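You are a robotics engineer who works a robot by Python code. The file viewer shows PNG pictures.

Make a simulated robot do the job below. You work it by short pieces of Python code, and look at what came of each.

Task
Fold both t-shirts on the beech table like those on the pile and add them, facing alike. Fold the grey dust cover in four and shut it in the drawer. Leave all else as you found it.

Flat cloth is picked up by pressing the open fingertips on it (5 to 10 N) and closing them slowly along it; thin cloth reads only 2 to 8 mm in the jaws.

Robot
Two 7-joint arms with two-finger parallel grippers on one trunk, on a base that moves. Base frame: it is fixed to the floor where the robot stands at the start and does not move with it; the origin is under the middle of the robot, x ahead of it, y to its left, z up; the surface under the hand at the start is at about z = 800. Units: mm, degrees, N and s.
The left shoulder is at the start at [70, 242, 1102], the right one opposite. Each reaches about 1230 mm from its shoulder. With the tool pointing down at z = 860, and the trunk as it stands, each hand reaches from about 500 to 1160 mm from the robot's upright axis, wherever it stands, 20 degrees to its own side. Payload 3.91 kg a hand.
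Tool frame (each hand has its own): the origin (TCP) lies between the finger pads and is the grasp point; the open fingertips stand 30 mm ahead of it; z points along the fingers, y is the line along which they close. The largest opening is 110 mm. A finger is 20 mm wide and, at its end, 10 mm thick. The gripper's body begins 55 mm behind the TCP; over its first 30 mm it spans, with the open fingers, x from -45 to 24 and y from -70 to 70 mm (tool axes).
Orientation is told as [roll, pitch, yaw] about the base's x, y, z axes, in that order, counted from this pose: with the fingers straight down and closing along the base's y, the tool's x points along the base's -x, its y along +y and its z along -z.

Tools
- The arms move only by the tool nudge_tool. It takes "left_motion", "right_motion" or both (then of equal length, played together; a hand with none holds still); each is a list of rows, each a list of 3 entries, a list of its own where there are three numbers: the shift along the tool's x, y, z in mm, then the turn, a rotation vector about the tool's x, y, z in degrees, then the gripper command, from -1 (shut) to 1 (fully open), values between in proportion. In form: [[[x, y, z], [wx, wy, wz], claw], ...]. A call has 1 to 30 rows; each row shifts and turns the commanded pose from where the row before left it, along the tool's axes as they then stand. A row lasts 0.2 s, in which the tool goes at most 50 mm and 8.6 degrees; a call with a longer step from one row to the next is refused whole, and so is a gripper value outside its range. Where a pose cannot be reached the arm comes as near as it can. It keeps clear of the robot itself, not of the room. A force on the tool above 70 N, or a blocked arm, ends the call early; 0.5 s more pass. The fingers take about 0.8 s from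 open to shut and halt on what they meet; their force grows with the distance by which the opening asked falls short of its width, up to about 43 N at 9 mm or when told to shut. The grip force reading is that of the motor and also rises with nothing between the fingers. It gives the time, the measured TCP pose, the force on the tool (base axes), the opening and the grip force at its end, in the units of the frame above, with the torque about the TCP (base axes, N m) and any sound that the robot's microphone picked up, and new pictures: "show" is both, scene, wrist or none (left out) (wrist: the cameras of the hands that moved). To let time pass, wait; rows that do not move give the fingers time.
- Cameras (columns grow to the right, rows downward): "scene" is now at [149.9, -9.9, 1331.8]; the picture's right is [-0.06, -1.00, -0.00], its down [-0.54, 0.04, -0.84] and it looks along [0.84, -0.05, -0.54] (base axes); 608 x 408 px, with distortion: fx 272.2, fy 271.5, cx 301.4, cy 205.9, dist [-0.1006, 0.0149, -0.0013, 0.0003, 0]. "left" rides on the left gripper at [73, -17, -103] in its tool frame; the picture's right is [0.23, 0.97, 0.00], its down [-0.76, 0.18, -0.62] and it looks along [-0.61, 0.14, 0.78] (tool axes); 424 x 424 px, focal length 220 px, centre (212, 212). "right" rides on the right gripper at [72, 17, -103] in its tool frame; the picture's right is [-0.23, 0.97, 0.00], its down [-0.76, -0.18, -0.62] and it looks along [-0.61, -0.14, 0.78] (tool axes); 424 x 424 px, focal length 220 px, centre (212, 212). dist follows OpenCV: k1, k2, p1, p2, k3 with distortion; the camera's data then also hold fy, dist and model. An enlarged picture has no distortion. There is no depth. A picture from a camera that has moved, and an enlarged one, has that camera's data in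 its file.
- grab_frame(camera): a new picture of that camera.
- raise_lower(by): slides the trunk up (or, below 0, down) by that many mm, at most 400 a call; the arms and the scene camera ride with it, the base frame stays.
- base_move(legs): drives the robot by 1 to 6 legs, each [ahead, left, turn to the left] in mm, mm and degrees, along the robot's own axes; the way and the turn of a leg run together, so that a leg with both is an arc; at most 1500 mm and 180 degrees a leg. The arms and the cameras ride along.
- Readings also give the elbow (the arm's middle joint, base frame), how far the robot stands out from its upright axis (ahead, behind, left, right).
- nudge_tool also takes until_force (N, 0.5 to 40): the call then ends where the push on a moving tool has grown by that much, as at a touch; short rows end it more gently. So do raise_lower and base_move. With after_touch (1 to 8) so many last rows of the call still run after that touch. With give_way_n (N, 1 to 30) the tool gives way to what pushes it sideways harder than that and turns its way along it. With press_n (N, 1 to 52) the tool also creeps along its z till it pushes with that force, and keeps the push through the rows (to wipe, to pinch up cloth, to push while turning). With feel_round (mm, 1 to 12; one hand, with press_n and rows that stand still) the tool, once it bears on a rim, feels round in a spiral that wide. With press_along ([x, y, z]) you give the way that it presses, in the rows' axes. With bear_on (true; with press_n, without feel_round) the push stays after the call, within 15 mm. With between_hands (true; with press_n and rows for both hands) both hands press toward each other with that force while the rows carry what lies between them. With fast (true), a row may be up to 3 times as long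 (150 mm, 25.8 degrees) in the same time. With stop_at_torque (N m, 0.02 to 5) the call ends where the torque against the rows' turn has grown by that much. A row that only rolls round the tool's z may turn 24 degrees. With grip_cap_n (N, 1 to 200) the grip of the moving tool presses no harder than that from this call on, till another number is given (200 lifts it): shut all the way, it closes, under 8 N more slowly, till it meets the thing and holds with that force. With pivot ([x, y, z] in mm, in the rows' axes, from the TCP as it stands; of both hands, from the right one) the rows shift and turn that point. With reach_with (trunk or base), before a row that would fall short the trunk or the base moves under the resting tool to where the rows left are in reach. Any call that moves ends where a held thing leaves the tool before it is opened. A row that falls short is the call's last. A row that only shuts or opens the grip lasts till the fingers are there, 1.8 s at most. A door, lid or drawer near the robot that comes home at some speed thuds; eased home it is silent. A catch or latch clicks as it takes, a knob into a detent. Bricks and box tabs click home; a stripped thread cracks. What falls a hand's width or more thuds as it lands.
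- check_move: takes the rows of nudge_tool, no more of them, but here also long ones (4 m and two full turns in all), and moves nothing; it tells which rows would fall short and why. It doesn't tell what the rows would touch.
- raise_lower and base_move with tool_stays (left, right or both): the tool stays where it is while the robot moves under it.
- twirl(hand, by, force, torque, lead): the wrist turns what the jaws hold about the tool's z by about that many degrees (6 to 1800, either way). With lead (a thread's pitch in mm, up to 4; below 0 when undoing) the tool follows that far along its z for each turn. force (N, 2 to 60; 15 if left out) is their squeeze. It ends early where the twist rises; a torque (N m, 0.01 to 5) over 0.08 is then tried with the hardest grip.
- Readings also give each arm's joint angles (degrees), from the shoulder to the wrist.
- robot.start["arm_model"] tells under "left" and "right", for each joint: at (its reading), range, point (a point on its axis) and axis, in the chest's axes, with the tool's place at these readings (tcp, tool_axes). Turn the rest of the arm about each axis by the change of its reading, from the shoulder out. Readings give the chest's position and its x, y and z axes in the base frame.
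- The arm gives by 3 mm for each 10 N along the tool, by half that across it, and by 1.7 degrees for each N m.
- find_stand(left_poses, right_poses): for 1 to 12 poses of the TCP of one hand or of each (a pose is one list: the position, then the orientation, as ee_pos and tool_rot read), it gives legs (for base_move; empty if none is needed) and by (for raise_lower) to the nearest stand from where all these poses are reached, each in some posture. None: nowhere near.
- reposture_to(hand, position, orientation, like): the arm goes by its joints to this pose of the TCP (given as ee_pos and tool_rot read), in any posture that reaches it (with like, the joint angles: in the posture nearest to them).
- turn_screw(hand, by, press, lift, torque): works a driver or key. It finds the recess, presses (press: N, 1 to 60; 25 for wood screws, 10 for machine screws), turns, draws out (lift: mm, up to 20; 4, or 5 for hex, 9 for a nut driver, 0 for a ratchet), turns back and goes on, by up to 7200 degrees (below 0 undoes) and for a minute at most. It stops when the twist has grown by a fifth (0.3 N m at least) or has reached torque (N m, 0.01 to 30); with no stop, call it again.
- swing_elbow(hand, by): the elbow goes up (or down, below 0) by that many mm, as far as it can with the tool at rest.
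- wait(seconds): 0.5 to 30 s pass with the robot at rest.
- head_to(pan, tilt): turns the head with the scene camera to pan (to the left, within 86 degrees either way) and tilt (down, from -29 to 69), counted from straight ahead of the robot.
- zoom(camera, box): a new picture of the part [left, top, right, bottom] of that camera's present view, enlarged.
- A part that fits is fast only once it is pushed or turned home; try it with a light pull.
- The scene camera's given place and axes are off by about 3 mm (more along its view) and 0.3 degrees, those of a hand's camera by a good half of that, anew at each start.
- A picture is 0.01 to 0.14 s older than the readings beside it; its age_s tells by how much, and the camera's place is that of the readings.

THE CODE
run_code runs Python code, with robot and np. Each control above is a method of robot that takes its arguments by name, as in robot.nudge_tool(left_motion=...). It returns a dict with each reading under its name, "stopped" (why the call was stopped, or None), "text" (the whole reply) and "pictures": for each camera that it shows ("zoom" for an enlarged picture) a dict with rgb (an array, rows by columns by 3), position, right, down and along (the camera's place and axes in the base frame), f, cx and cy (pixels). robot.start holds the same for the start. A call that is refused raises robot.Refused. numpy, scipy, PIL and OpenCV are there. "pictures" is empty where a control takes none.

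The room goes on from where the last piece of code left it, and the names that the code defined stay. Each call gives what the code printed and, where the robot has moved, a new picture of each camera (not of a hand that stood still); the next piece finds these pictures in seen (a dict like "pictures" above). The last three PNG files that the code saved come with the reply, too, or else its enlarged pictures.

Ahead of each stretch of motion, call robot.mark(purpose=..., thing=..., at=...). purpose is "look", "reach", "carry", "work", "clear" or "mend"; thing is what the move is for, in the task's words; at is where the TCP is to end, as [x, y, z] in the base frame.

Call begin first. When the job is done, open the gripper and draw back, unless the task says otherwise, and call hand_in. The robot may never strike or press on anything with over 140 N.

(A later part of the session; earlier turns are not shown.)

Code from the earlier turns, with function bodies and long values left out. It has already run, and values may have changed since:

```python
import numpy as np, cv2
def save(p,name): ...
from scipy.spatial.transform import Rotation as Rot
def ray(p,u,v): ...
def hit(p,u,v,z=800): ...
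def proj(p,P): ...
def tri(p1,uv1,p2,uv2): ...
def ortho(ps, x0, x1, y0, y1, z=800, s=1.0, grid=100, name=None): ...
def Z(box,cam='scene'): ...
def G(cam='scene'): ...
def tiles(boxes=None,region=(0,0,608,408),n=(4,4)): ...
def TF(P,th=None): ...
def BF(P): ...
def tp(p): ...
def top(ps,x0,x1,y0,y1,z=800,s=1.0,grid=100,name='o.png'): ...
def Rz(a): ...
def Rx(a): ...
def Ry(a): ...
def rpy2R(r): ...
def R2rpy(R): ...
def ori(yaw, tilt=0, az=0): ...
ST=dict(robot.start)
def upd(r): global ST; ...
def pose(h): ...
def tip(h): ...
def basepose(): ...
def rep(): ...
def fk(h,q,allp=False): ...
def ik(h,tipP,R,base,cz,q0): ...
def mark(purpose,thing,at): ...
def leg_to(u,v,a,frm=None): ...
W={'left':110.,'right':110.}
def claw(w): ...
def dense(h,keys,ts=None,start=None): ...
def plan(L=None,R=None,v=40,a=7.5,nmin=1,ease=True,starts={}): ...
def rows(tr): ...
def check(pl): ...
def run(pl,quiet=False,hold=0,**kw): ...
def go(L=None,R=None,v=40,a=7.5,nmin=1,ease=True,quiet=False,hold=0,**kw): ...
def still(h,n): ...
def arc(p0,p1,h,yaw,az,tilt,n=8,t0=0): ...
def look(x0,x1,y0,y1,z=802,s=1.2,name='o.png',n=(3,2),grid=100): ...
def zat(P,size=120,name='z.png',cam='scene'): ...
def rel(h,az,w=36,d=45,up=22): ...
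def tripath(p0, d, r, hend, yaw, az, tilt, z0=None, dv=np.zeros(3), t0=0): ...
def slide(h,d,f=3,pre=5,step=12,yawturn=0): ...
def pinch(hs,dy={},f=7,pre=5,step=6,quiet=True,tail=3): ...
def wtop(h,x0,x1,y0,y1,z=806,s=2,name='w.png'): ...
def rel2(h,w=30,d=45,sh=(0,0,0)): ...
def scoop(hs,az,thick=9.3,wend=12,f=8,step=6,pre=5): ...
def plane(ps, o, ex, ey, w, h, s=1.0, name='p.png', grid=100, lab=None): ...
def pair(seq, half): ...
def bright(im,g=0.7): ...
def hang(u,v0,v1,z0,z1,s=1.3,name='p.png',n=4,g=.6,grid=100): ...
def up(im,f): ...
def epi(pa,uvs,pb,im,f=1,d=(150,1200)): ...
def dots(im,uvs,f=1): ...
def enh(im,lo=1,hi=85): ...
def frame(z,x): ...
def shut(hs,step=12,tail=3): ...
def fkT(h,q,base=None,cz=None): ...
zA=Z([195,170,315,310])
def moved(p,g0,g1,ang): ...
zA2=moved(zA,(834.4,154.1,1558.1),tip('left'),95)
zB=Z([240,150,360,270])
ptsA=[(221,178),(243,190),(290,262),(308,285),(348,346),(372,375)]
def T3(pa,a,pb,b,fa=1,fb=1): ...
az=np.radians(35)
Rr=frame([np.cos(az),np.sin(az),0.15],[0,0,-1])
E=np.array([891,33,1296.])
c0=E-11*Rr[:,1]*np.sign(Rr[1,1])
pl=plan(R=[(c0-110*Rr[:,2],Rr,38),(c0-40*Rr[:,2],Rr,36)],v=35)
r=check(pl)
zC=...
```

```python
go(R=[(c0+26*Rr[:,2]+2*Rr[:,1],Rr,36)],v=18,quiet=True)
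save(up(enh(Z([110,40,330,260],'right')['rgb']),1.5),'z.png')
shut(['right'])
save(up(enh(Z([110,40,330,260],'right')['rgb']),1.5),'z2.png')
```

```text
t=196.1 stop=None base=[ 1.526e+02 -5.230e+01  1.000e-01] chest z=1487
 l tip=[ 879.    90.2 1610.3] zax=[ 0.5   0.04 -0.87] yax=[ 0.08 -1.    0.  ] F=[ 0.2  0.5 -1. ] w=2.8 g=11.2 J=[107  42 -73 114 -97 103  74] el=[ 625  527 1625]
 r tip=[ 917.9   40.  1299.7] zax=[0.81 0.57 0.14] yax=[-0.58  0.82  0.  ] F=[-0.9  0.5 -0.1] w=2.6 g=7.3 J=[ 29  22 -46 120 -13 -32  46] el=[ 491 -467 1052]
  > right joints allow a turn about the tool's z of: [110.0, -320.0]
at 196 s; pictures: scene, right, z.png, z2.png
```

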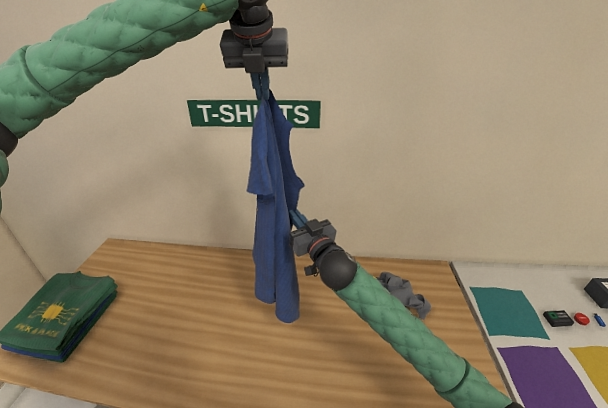

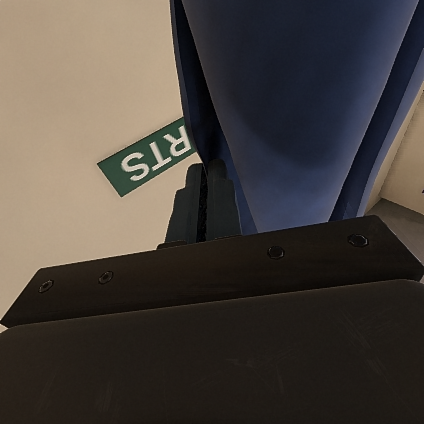

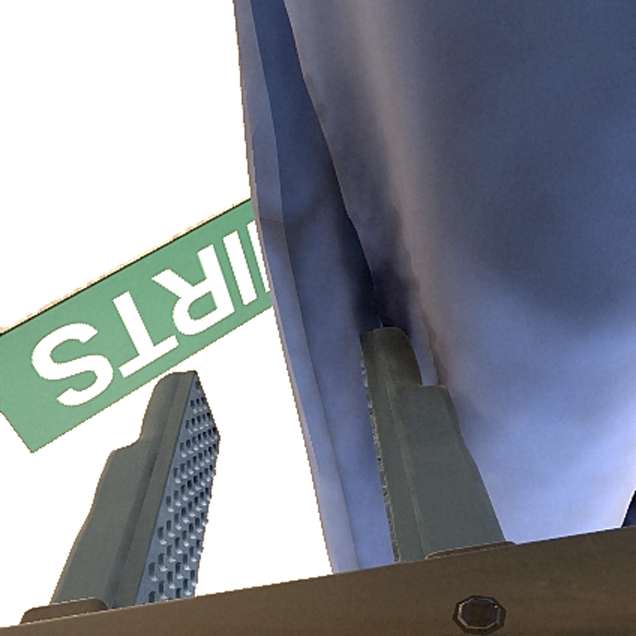

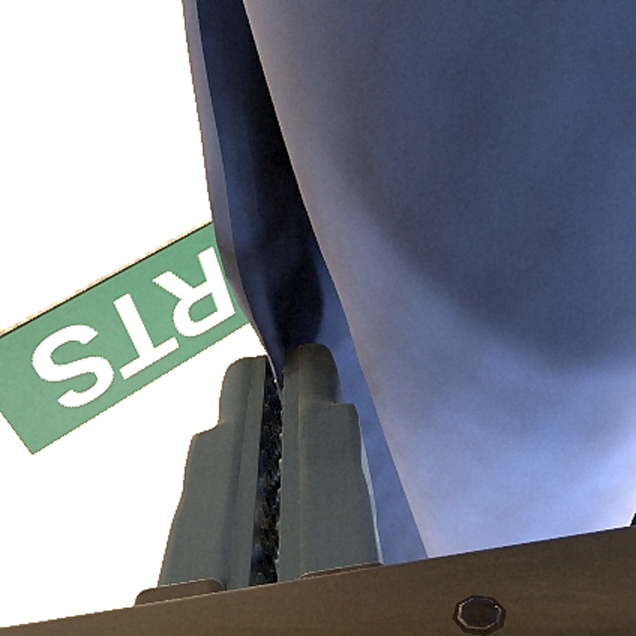

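```python
Lk=[((855,100,1590),ori(175,30,-5)),((815,100,1550),ori(155,25,-25)),((790,90,1520),ori(135,20,-45))]
Rk=[((930,-75,1345),ori(70,80,70)),((985,-135,1430),ori(105,50,95)),((1025,-145,1520),ori(135,22,70))]
pl=plan(Lk,Rk,v=32);r=check(pl)
d=np.linalg.norm(pl['left'][0]-pl['right'][0],axis=1);print(d.min(),d.max())
if 'every row' in r['text']:
    mark('work','blue t-shirt',[1020,-155,1548]);run(pl)
    e=np.array([1,-1,0])/2**.5;c=(tip('left')+tip('right'))/2
    T=[G()]+tiles(region=(200,90,420,370),n=(1,3))
    save(bright(plane(T,c-400*e+[0,0,80],e,(0,0,-1),800,800,s=1.1,name=None),.6),'p.png')
```

```text
rows 19 every row is in reach
306.82075747235973 332.3401871576774
t=202.0 stop=None base=[ 1.526e+02 -5.230e+01  1.000e-01] chest z=1487
 l tip=[ 789.6   89.9 1520.5] zax=[ 0.24 -0.24 -0.94] yax=[-0.7  -0.71  0.  ] F=[ 0.3  0.5 -0.6] w=2.8 g=11.2 J=[ 98  51 -68 124 -81  93  31] el=[ 586  588 1550]
 r tip=[1023.8 -146.1 1520.6] zax=[ 0.13  0.35 -0.93] yax=[-0.69 -0.64 -0.34] F=[-0.1  0.5 -0.2] w=2.4 g=6.8 J=[ 131   31 -126   88  -44   61   85] el=[ 596 -546 1786]
  > left joints allow a turn about the tool's z of: [200.0, -140.0]
  > right joints allow a turn about the tool's z of: [100.0, -270.0]
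at 202 s; pictures: scene, right, left, p.png
```

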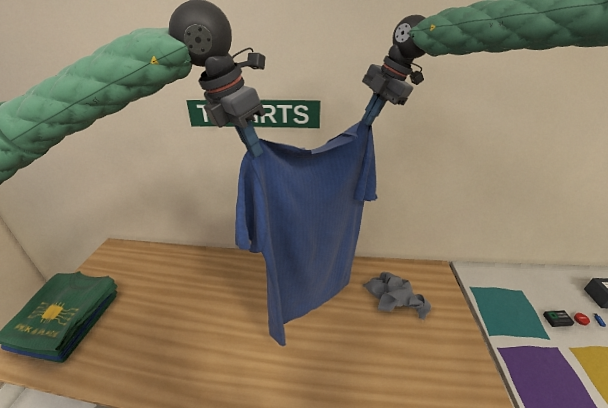

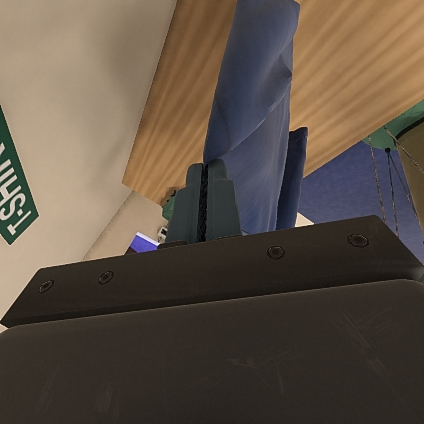

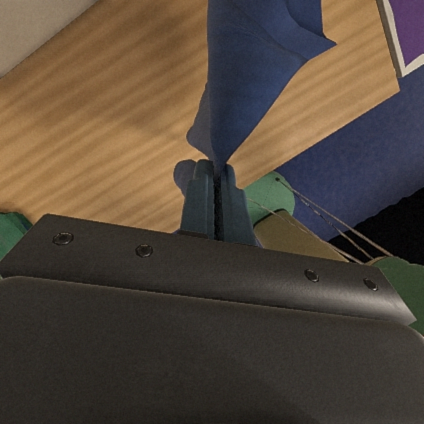

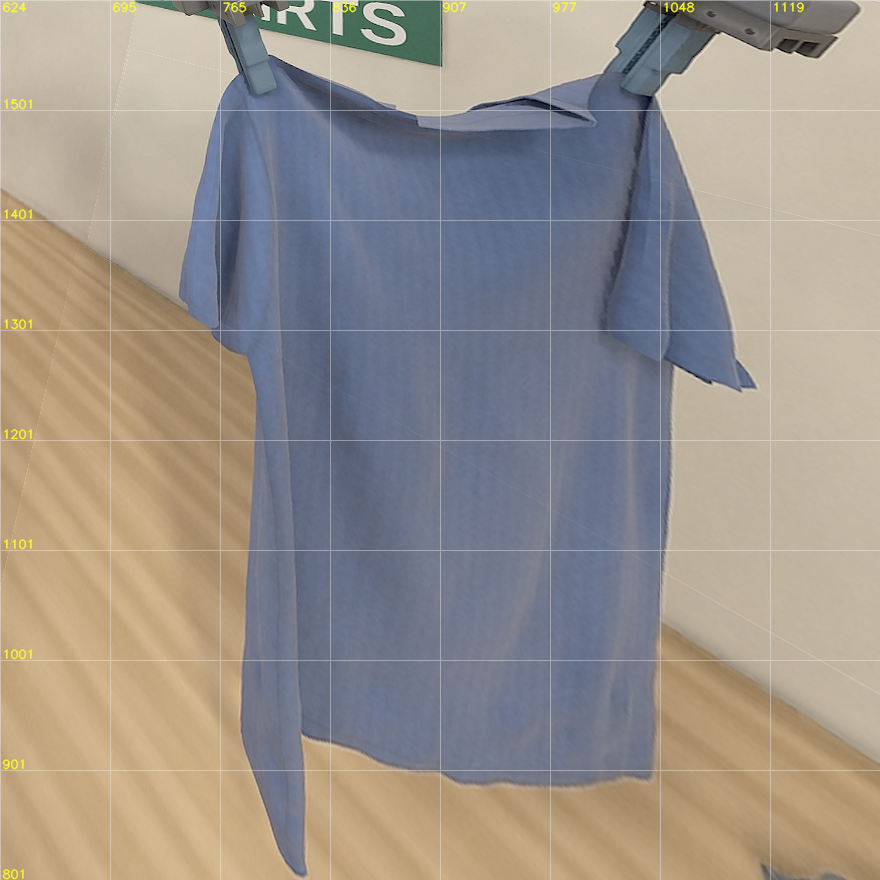

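```python
for base,cz in [((170,110,0),1487),((200,140,0),1450),((200,140,0),1380)]:
  print(base,cz)
  for h,u in [('left',735),('right',1085)]:
    q=np.array(ST[h+'_joint angles'])
    for v,z,t in [(-150,1470,15),(150,1150,20),(480,815,28),(620,815,28)]:
        q,e,el=ik(h,(u,v,z),ori(180,t,-90),base,cz,q); print(' ',h,(u,v,z),np.round(q),round(e,1),np.round(el))
save(np.hstack([enh(G('left')['rgb']),enh(G('right')['rgb'])]),'z.png')
```

```text
(170, 110, 0) 1487
  left (735, -150, 1470) [100.   8. -79. 105. -79.  85.  99.] 0.0 [ 773.  397. 1588.]
  left (735, 150, 1150) [  78.   45.  -94.  128. -101.   66.   82.] 0.0 [ 640.  715. 1402.]
  left (735, 480, 815) [ 51.  66. -97. 100. -84.  37.  21.] 0.0 [ 438.  834. 1324.]
  left (735, 620, 815) [ 48.  72. -93.  92. -69.  42.  -1.] 0.0 [ 392.  858. 1348.]
  right (1085, -150, 1470) [ 128.   25. -136.   76.  -62.   84.   34.] 0.0 [ 654. -329. 1778.]
  right (1085, 150, 1150) [ 104.   -2. -136.   63.  -64.   74.   54.] 0.0 [ 771.  -81. 1598.]
  right (1085, 480, 815) [  60.  -20.  -90.   30. -131.   79.   56.] 155.4 [ 672.   90. 1242.]
  right (1085, 620, 815) [  60.  -20.  -90.   37. -131.   75.   62.] 246.3 [ 672.   90. 1241.]
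(200, 140, 0) 1450
  left (735, -150, 1470) [104.   5. -78. 103. -76.  85. 101.] 0.0 [ 796.  395. 1590.]
  left (735, 150, 1150) [  82.   42.  -94.  131. -100.   67.   89.] 0.0 [ 692.  723. 1389.]
  left (735, 480, 815) [  57.   68. -103.  108.  -90.   36.   30.] 0.0 [ 465.  874. 1315.]
  left (735, 620, 815) [  54.   75. -100.  100.  -73.   39.    6.] 0.0 [ 408.  900. 1345.]
  right (1085, -150, 1470) [ 132.   28. -136.   80.  -62.   86.   34.] 0.0 [ 652. -331. 1761.]
  right (1085, 150, 1150) [ 109.    2. -136.   73.  -65.   73.   57.] 0.0 [ 791.  -92. 1608.]
  right (1085, 480, 815) [  61.  -20.  -90.   31. -129.   85.   57.] 111.0 [ 707.  120. 1215.]
  right (1085, 620, 815) [  61.  -20.  -90.   39. -129.   80.   62.] 203.2 [ 707.  120. 1214.]
(200, 140, 0) 1380
  left (735, -150, 1470) [109.   5. -76.  99. -70.  86.  99.] 0.0 [ 779.  393. 1572.]
  left (735, 150, 1150) [ 87.  43. -91. 132. -93.  70.  90.] 0.0 [ 695.  724. 1363.]
  left (735, 480, 815) [  63.   72. -104.  115.  -90.   40.   33.] 0.0 [ 447.  889. 1281.]
  left (735, 620, 815) [  62.   80. -102.  107.  -74.   43.   10.] 0.0 [ 383.  912. 1311.]
  right (1085, -150, 1470) [ 134.   27. -134.   76.  -60.   92.   31.] 0.0 [ 641. -322. 1710.]
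  right (1085, 150, 1150) [ 114.    3. -134.   74.  -63.   77.   55.] 0.0 [ 777. -101. 1578.]
  right (1085, 480, 815) [  65.  -20.  -90.   34. -126.   90.   57.] 93.3 [ 723.  120. 1176.]
  right (1085, 620, 815) [  65.  -20.  -90.   41. -125.   84.   63.] 188.0 [ 723.  120. 1177.]
at 205 s; pictures: z.png
```

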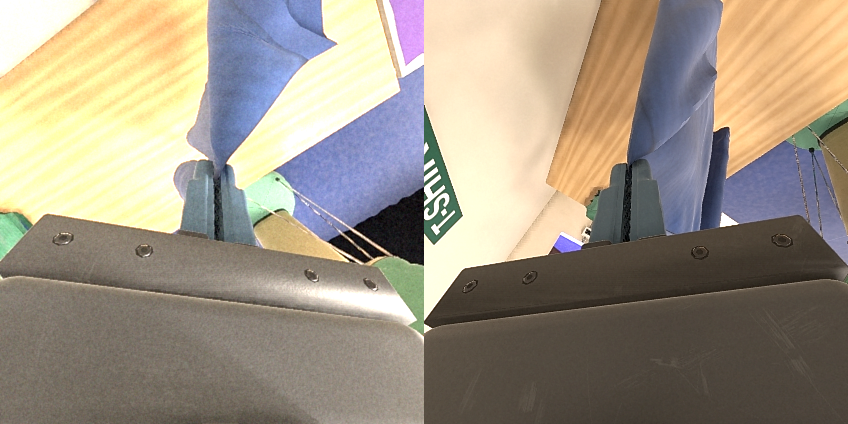

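```python
Lk=[((740,-30,1505),ori(160,18,-65)),((714,-170,1490),ori(180,15,-90))]
Rk=[((1062,-160,1505),ori(160,10,30)),((1066,-170,1490),ori(180,10,-90))]
pl=plan(Lk,Rk,v=28);r=check(pl)
d=np.linalg.norm(pl['left'][0]-pl['right'][0],axis=1);print(d.min(),d.max())
if 'every row' in r['text']:
    mark('work','blue t-shirt',[1066,-165,1520]);run(pl)
    save(enh(Z([290,110,440,400])['rgb']),'z.png')
```

```text
rows 12 every row is in reach
332.42260663029117 351.9999999999998
t=209.6 stop=None base=[ 1.526e+02 -5.230e+01  1.000e-01] chest z=1486
 l tip=[ 714.7 -170.2 1488.6] zax=[ 0.   -0.26 -0.97] yax=[-0.   -0.97  0.26] F=[ 0.3  0.5 -0.8] w=2.8 g=10.7 J=[101  24 -75 118 -75  87  97] el=[ 721  375 1593]
 r tip=[1066.2 -170.8 1489.6] zax=[ 0.   -0.17 -0.98] yax=[-0.01 -0.98  0.17] F=[-0.5 -0.4 -0.2] w=2.5 g=6.6 J=[ 125   19 -125   74  -60   87   43] el=[ 657 -442 1771]
  > left joints allow a turn about the tool's z of: [270.0, -80.0]
  > right joints allow a turn about the tool's z of: [140.0, -220.0]
at 210 s; pictures: scene, right, left, z.png
```

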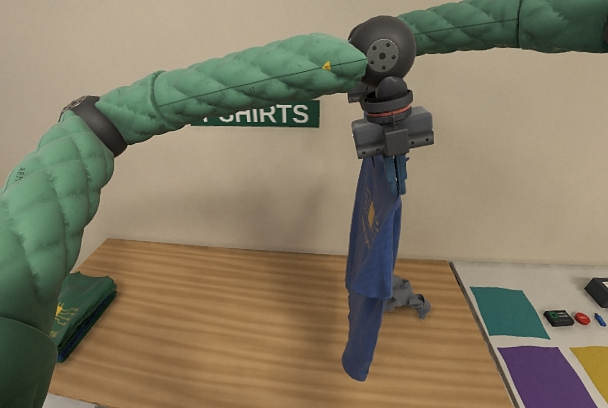

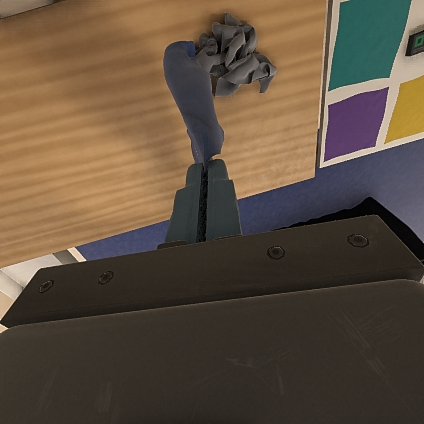

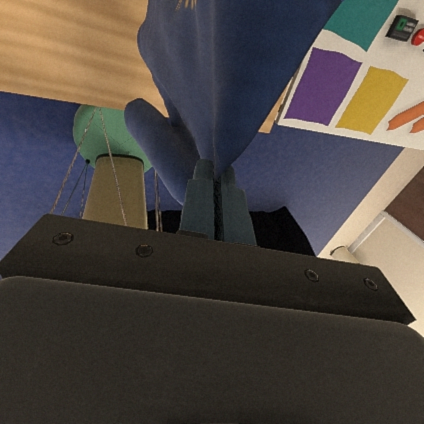

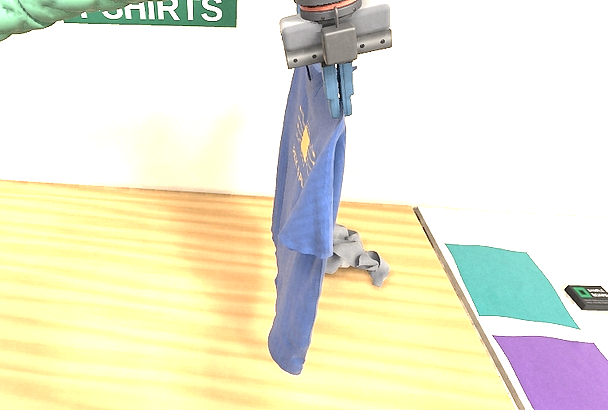

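```python
save(np.hstack([up(enh(Z([120,10,300,190],'right')['rgb']),1.6),up(enh(Z([90,0,320,230],'left')['rgb']),1.6)]),'z.png')
save(up(enh(Z([320,240,420,390])['rgb']),1.5),'z2.png')
```

```text
at 213 s; pictures: z.png, z2.png
```

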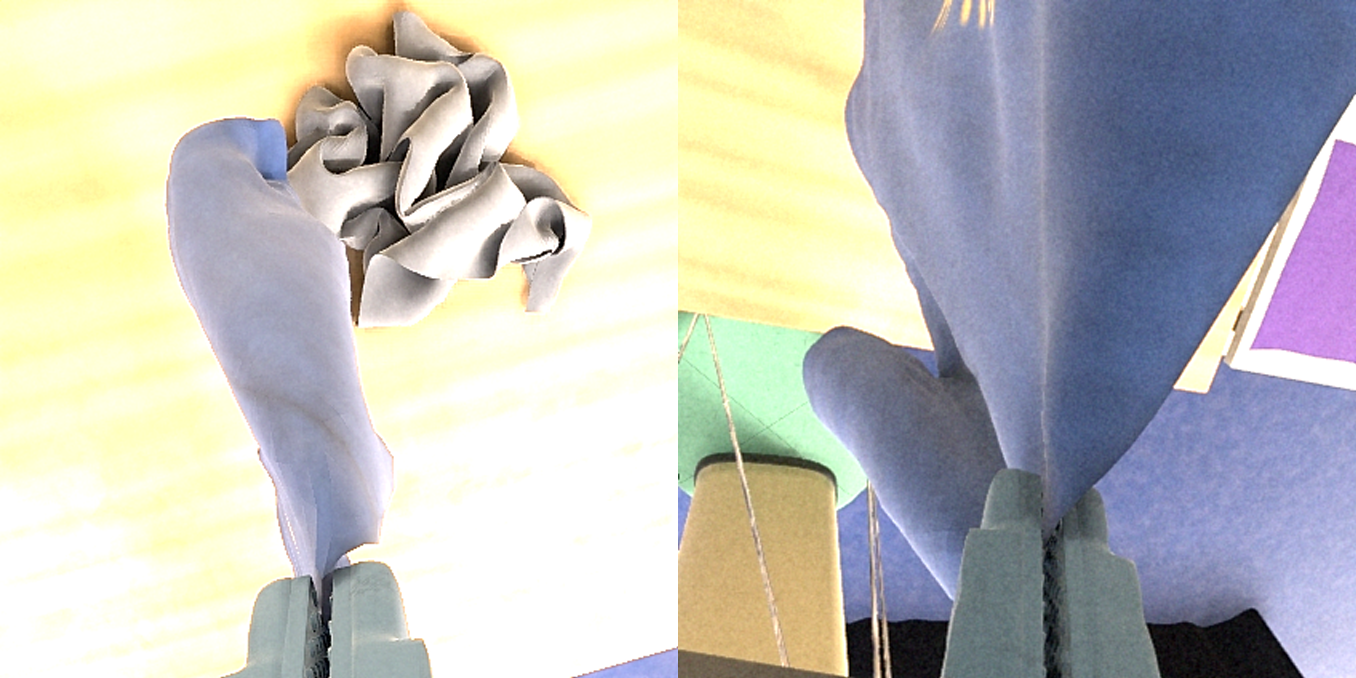

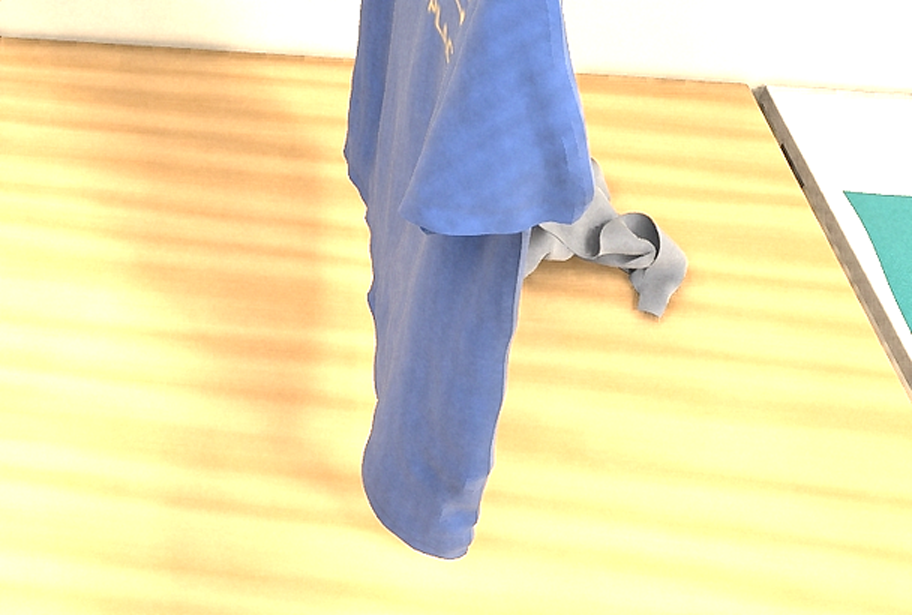

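```python
seq=[(-135,1440,16),(-70,1400,18),(30,1350,20),(130,1255,20)]
Lk=[((714,v,z),ori(180,t,-90)) for v,z,t in seq];Rk=[((1068,v,z),ori(180,t-8,-90)) for v,z,t in seq]
pl=plan(Lk,Rk,v=30);r=check(pl)
if 'every row' in r['text']:
    mark('work','blue t-shirt',[1068,136,1284]);run(pl)
    _=look(500,1300,-300,300,z=803,s=1.1,n=(2,2))
```

```text
rows 15 every row is in reach
t=219.6 stop=None base=[ 1.526e+02 -5.230e+01  1.000e-01] chest z=1487
 l tip=[ 713.4  130.6 1256.1] zax=[-0.01 -0.34 -0.94] yax=[-0.   -0.94  0.34] F=[ 0.3  0.4 -0.6] w=2.8 g=10.9 J=[ 80  63 -81 134 -87  75  70] el=[ 498  656 1445]
 r tip=[1067.9  132.3 1255. ] zax=[-0.   -0.2  -0.98] yax=[-0.   -0.98  0.2 ] F=[-0.7 -0.  -0.1] w=2.5 g=7.1 J=[ 105   -7 -122   56  -65   82   55] el=[ 740 -200 1611]
  > left joints allow a turn about the tool's z of: [240.0, -100.0]
  > right joints allow a turn about the tool's z of: [120.0, -220.0]
at 220 s; pictures: scene, right, left, o.png
```

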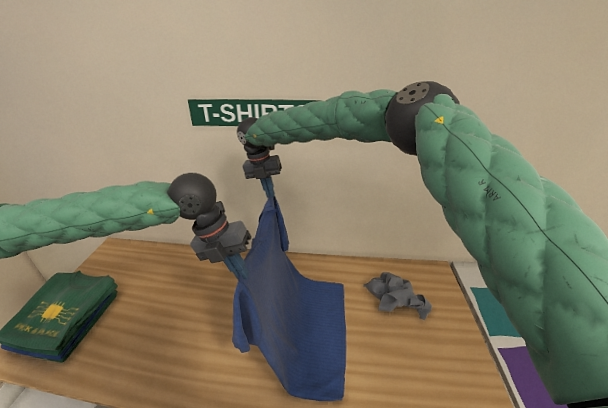

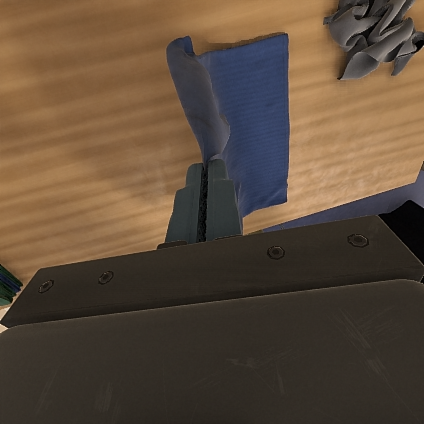

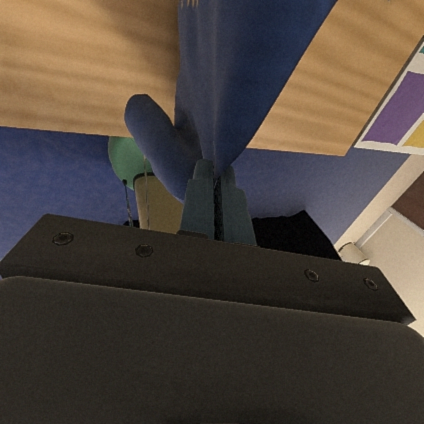

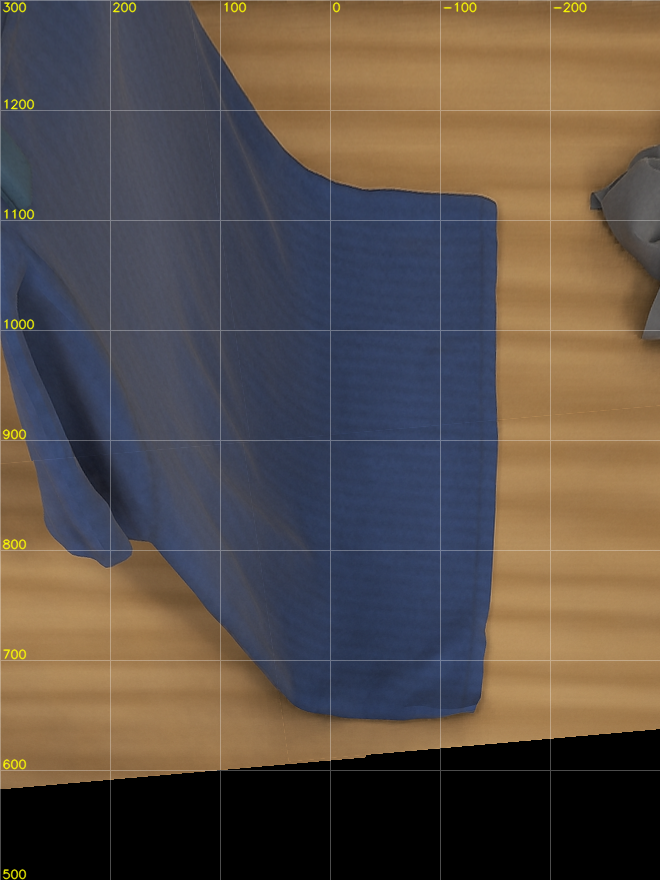

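```python
mark('work','blue t-shirt',[1068,138,1284])
upd(robot.base_move(legs=[leg_to(195,240,4)],tool_stays='both'));rep()
upd(robot.raise_lower(by=-160,tool_stays='both'));rep()
seq=[(260,1125,22),(400,980,25),(535,830,28)]
for tr in [20,12,5]:
    Lk=[((714,v,z),ori(180,t+8,-90)) for v,z,t in seq];Rk=[((1068,v,z),ori(180,min(t-8,tr),-90)) for v,z,t in seq]
    pl=plan(Lk,Rk,v=30);r=check(pl)
    if 'every row' in r['text']: break
```

```text
t=226.6 stop=None base=[195.7 241.2   3.9] chest z=1488
 l tip=[ 712.8  126.1 1256.4] zax=[-0.   -0.34 -0.94] yax=[ 0.   -0.94  0.34] F=[ 0.4  0.3 -0.7] w=2.8 g=11.1 J=[ 82  23 -85 127 -99  76 100] el=[ 743  697 1421]
 r tip=[1067.1  126.6 1256.1] zax=[ 0.   -0.2  -0.98] yax=[ 0.01 -0.98  0.2 ] F=[-0.3 -0.3  0.1] w=2.5 g=6.3 J=[ 115   26 -129   90  -72   74   56] el=[ 755 -178 1681]
t=229.8 stop=None base=[195.6 241.1   3.9] chest z=1328
 l tip=[ 712.9  126.8 1256.7] zax=[ 0.   -0.34 -0.94] yax=[ 0.01 -0.94  0.34] F=[ 0.5  0.3 -0.9] w=2.8 g=11.2 J=[ 92  22 -75 125 -83  83 101] el=[ 751  686 1358]
 r tip=[1066.9  126.5 1255.9] zax=[-0.   -0.2  -0.98] yax=[ 0.01 -0.98  0.2 ] F=[-0.3 -0.1 -0.1] w=2.5 g=6.3 J=[ 124   27 -126   87  -66   84   52] el=[ 718 -185 1589]
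rows 22 every row is in reach
at 230 s; pictures: scene, right, left
```

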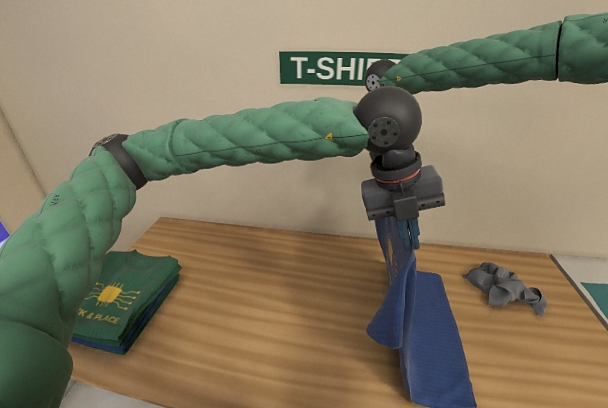

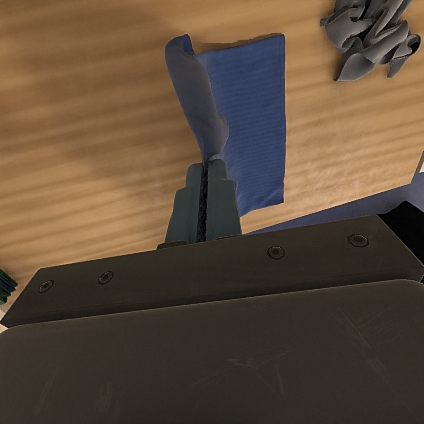

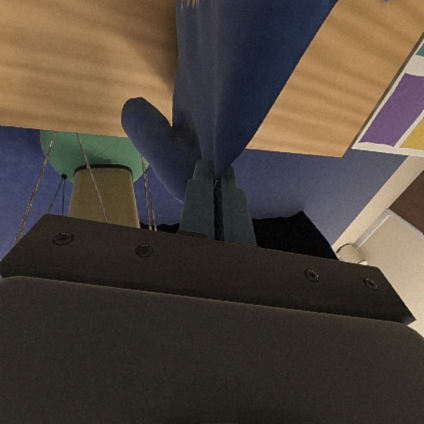

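```python
mark('work','blue t-shirt',[1068,545,858]);run(pl)
upd(robot.head_to(pan=0,tilt=48))
_=look(500,1320,-200,700,z=803,s=1.1)
```

```text
t=234.8 stop=None base=[195.6 241.    3.9] chest z=1327
 l tip=[714.5 535.3 828.5] zax=[ 0.   -0.59 -0.81] yax=[ 0.   -0.81  0.59] F=[-0.1 -0.2 -0.3] w=2.8 g=11.4 J=[ 51  71 -84 121 -87  46  33] el=[ 382  994 1198]
 r tip=[1067.9  536.2  828.5] zax=[-0.   -0.35 -0.94] yax=[-0.   -0.94  0.35] F=[-0.4 -0.4  0.3] w=2.5 g=6.3 J=[  78  -20 -114   29  -90   86   56] el=[ 748  249 1207]
  > left joints allow a turn about the tool's z of: [200.0, -140.0]
  > right joints allow a turn about the tool's z of: [120.0, -220.0]
at 236 s; pictures: scene, right, left, o.png
```

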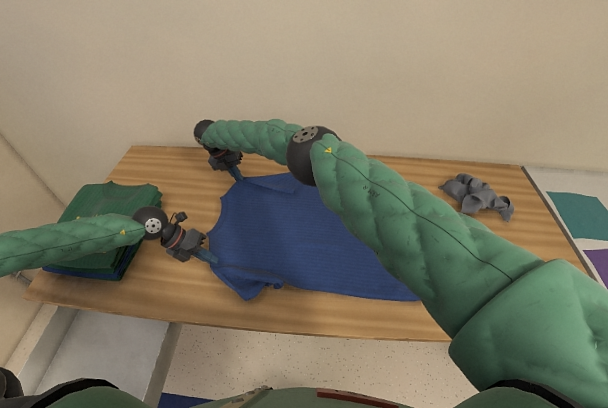

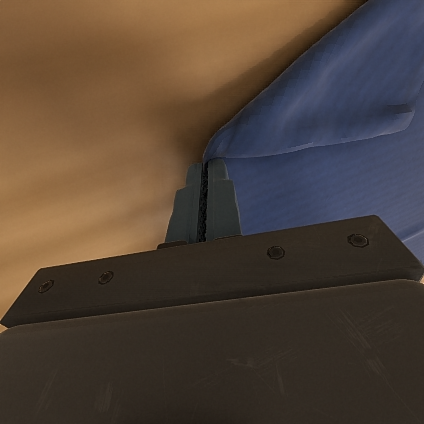

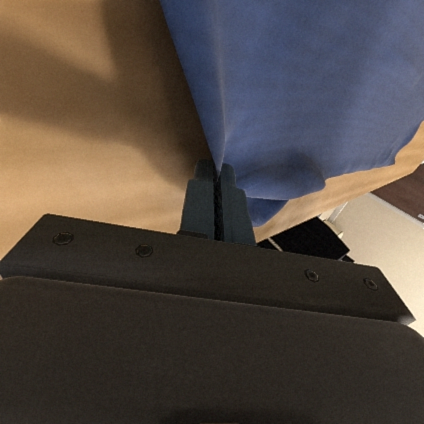

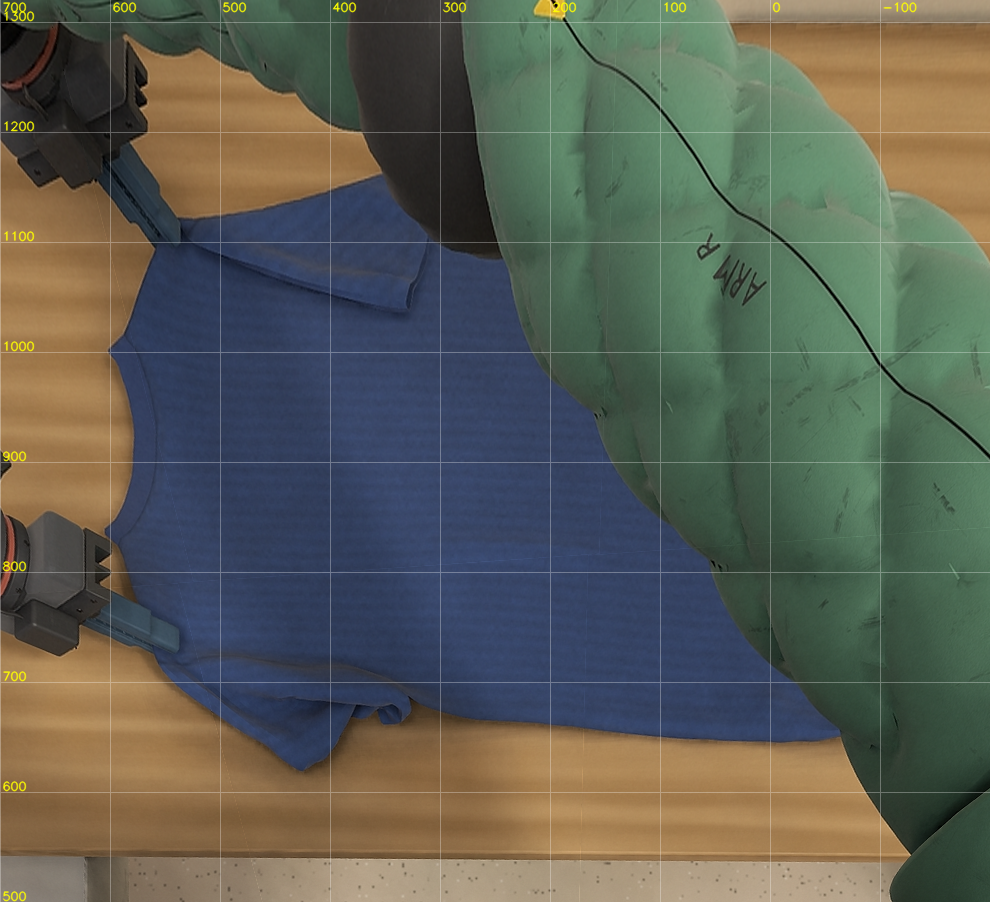

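```python
mark('clear','blue t-shirt',[700,-60,960])
RL=pose('left')[1];RR=pose('right')[1]
pl_=np.array([714,547,814.]);pr_=np.array([1068,541,811.])
Lk=[(pl_,RL,0),(pl_+[0,-8,7],RL,26),(pl_+[0,22,45],RL,30),((690,560,900),ori(150,15,-90),40),((640,520,930),ori(110),40)]
Rk=[(pr_,RR,0),(pr_+[0,-6,4],RR,26),(pr_+[0,4,48],RR,30),((960,330,930),ori(170,8,-90),40),((720,-120,940),ori(150),40)]
pl=plan(Lk,Rk,v=42);r=check(pl)
if 'every row' in r['text']:
    run(pl)
    _=look(500,1320,-200,700,z=803,s=1.1)
```

```text
rows 23 right hand would fall short: row 1 (row 1: joint 2 at its end (1 is at the shoulder); short by 10.0 mm and 0.0 degrees; another posture of the arm reaches the last pose; with reach_with the robot looks for a place from which the rows are in reach)
at 236 s; pictures: scene
```

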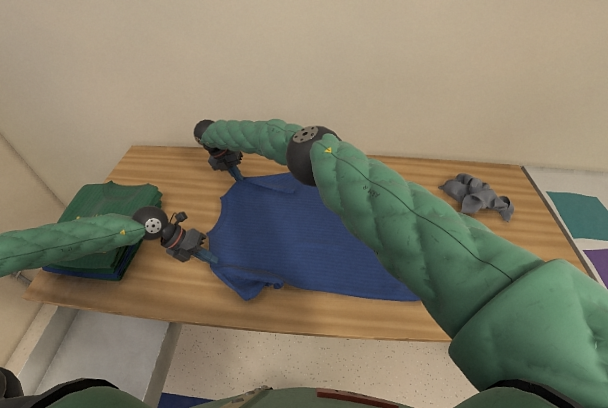

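```python
RR=ori(180,13,-90);pr_=np.array([1067,537,813.]);pl_=np.array([714,543,814.])
Lk=[(pl_,RL,0),(pl_+[0,-8,7],RL,26),(pl_+[0,22,45],RL,30),((690,560,900),ori(150,15,-90),40),((640,520,930),ori(110),40)]
Rk=[(pr_,RR,0),(pr_+[0,-3,3],RR,26),(pr_+[0,2,48],RR,30),((960,330,930),ori(205,5,-90),40),((700,-130,940),ori(255),40)]
pl=plan(Lk,Rk,v=42);r=check(pl)
if 'every row' in r['text']:
    run(pl)
    _=look(500,1320,-200,700,z=803,s=1.1)
```

```text
rows 24 every row is in reach
t=242.0 stop=None base=[195.6 241.1   3.9] chest z=1325
 l tip=[639.5 521.  929.4] zax=[-0.  0. -1.] yax=[-0.94 -0.34  0.  ] F=[0.2 0.2 0. ] w=39.8 g=0.1 J=[  65   66  -89  140 -114   84    1] el=[ 444  980 1219]
 r tip=[ 700.2 -130.7  938.6] zax=[-0.    0.01 -1.  ] yax=[ 0.97 -0.26 -0.  ] F=[ 0.1 -0.4  0.2] w=39.7 g=0.1 J=[  99   82 -123  136 -107   72  -15] el=[ 423 -521 1322]
  > left joints allow a turn about the tool's z of: [170.0, -170.0]
  > right joints allow a turn about the tool's z of: [180.0, -150.0]
at 242 s; pictures: scene, right, left, o.png
```

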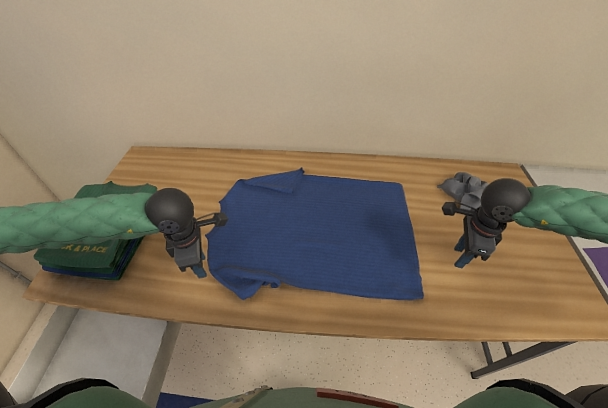

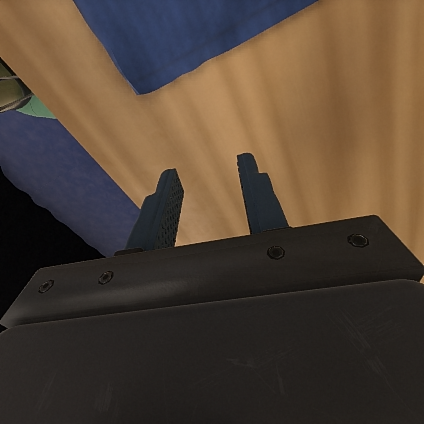

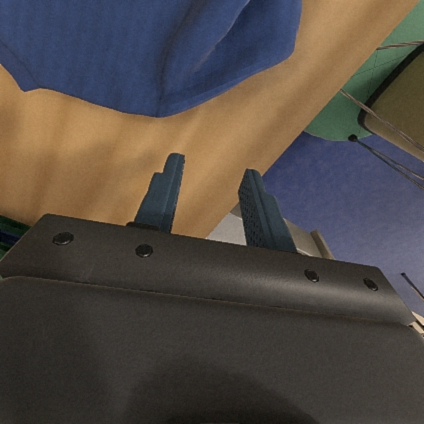

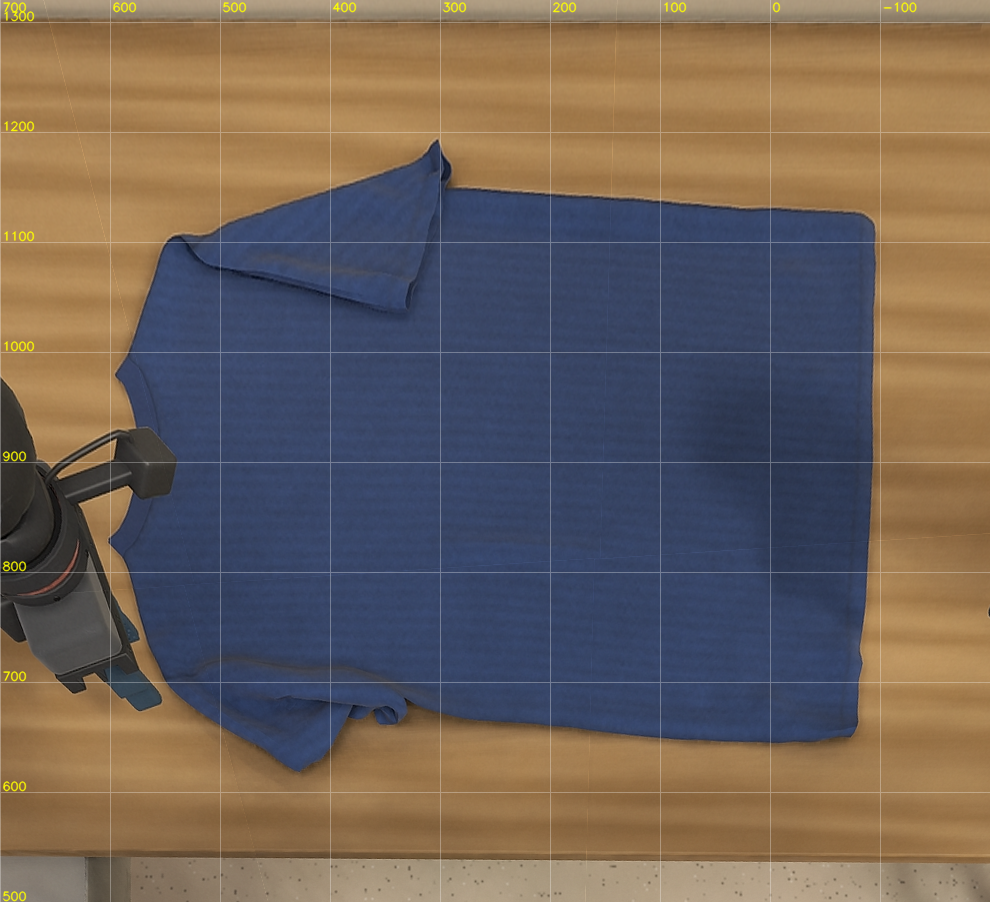

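```python
def enh(im,p=97):
    m=im[...,2].astype(float)>im[...,0]*1.15;g=im.astype(float)
    b=np.percentile(g[m][:,2],p) if m.sum()>100 else 200
    return np.clip(255*(g/(b*1.3))**0.85,0,255).astype(np.uint8)
save(up(enh(zat([680,420,810],100,None)['rgb']),1.5),'z.png')
save(up(enh(zat([1100,420,810],100,None)['rgb']),1.5),'z2.png')
save(np.hstack([enh(top([G('right')],600,800,-120,80,z=803,s=2.5,name=None,grid=50)),enh(top([G('left')],600,800,340,600,z=808,s=2.5,name=None,grid=50))]),'o.png')
```

```text
at 242 s; pictures: z.png, z2.png, o.png
```

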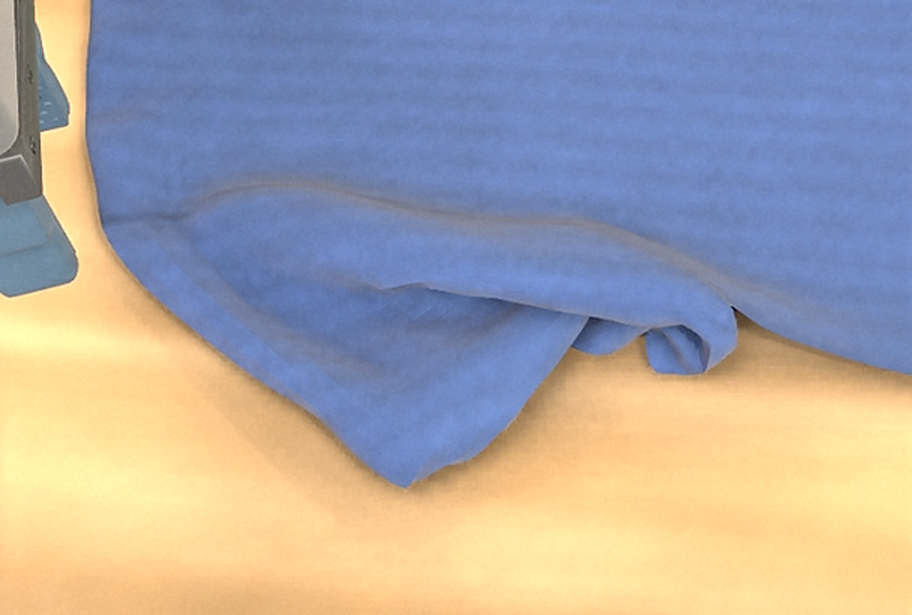

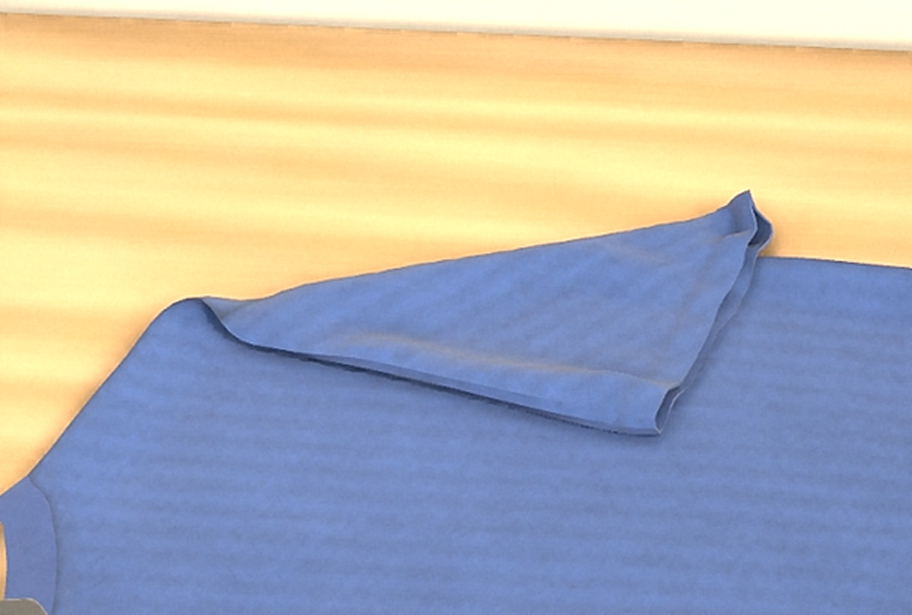

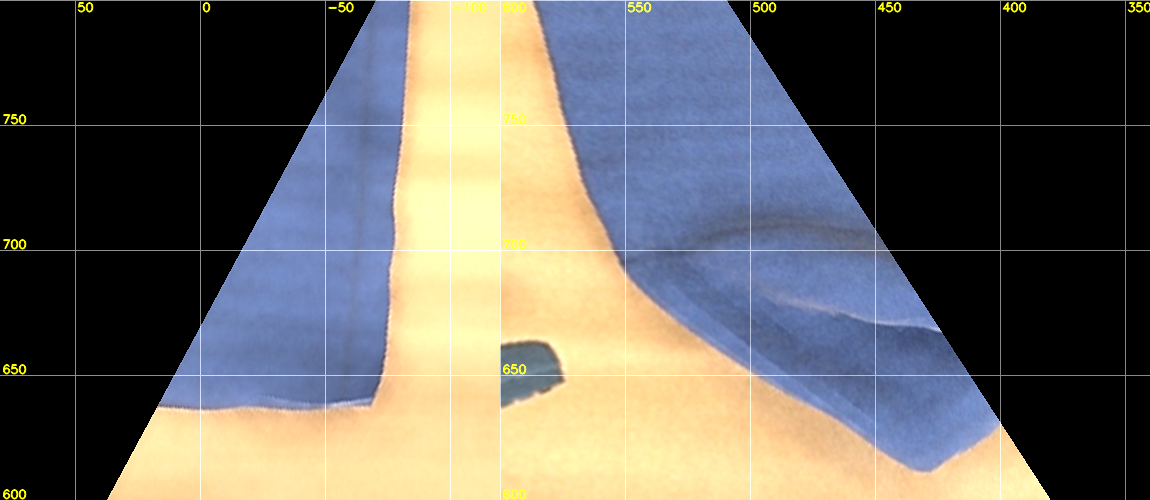

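```python
def scoop(hs,az,thick,wend=12,f=8,step=6,pre=5):
    if pre:
        upd(robot.nudge_tool(**{h+'_motion':still(h,pre) for h in hs},press_n=f))
        print('pressed',{h:(np.round(tip(h),1),ST[h+'_ft_force']) for h in hs})
    pl={};n=int(np.ceil((max(W[h] for h in hs)-wend)/step))
    for h in hs:
        a=az[h] if isinstance(az,dict) else az;th=thick[h] if isinstance(thick,dict) else thick
        e=np.array([np.cos(np.radians(a)),np.sin(np.radians(a)),0])
        p=tip(h);R=pose(h)[1];sg=np.sign(R[:,1]@e);w0=W[h];piv=p+sg*R[:,1]*w0/2
        t0=np.arcsin(th/(w0+10));ax=np.array([e[1],-e[0],0])
        ws=np.linspace(w0,wend,n+1);P=[];Rs=[]
        for w in ws:
            Rk=Rot.from_rotvec(ax*(np.arcsin(th/(w+10))-t0)).as_matrix()@R
            P.append(piv-sg*Rk[:,1]*w/2);Rs.append(Rk)
        pl[h]=(np.array(P+[P[-1]]*5),np.array(Rs+[Rs[-1]]*5),np.r_[ws,6,0,0,0,0])
    return run(pl,press_n=f)
RL=ori(90,np.degrees(np.arcsin(4.5/48)),0)
pl=plan([((622,440,860),RL,38),((623,433,813),RL,38)],[((665,-60,860),ori(270),36),((661,-50,808),ori(270),36)],v=35);r=check(pl)
if 'every row' in r['text']:
    mark('reach','blue t-shirt, near sleeve and hem corner',[632,433,833]);run(pl,quiet=True)
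    scoop(['left','right'],0,{'left':4.5,'right':0})
```

```text
rows 7 every row is in reach
pressed {'left': (array([626.3, 432.7, 803.1]), [-0.3, -0.1, 3.0]), 'right': (array([662.6, -50.4, 801.6]), [-0.4, 0.7, 7.2])}
t=253.1 stop=None base=[195.6 241.1   3.9] chest z=1329
 l tip=[638.6 432.7 803.6] zax=[ 0.21 -0.   -0.98] yax=[-0.98 -0.   -0.21] F=[-0.3  0.4  7.7] w=7.4 g=5.1 J=[  55   54  -99  136 -144   79   -4] el=[ 506  917 1126]
 r tip=[674.2 -50.  801.6] zax=[ 0.   -0.01 -1.  ] yax=[1. 0. 0.] F=[-1.4  0.1 10.8] w=3.2 g=19.7 J=[  80   67 -122  132 -124   63  -12] el=[ 543 -468 1268]
  > left joints allow a turn about the tool's z of: [200.0, -220.0]
  > right joints allow a turn about the tool's z of: [190.0, -160.0]
at 253 s; pictures: scene, right, left
```

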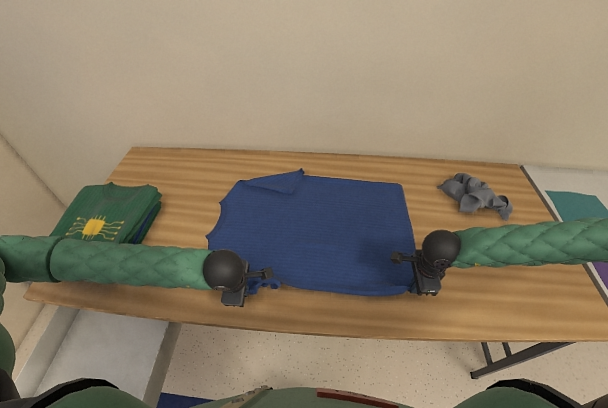

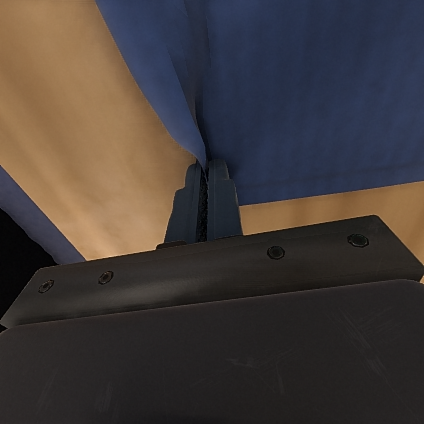

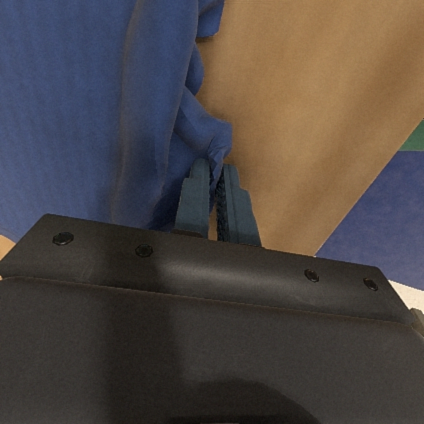

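```python
Lk=tripath((600,465,802),[1,0,0],157,18,90,180,42);Lk[0]=((655,452,895),ori(90,0,180))
Rk=tripath((667,-50,802),[1,0,0],75,12,270,180,40)
pl=plan(Lk,Rk,v=25);r=check(pl)
if 'every row' in r['text']:
    mark('work','blue t-shirt, near side',[916,465,842]);run(pl)
    _=look(600,1250,-200,700,z=805,s=1.1)
```

```text
rows 19 every row is in reach
t=257.5 stop=None base=[195.6 241.1   3.9] chest z=1328
 l tip=[896.4 464.8 817.3] zax=[-0.66  0.   -0.75] yax=[-0.75 -0.    0.66] F=[-0.3 -0.5 -0.1] w=3.1 g=42.4 J=[ 67  32 -90  78 -79 104 -46] el=[ 668  773 1141]
 r tip=[805.1 -50.5 811.4] zax=[-0.65  0.   -0.76] yax=[ 0.76  0.   -0.65] F=[0.1 0.2 0.8] w=3.1 g=19.4 J=[  82   51 -117   98  -70   84  -46] el=[ 666 -373 1259]
  > left joints allow a turn about the tool's z of: [120.0, -220.0]
  > right joints allow a turn about the tool's z of: [220.0, -120.0]
at 258 s; pictures: scene, right, left, o.png
```

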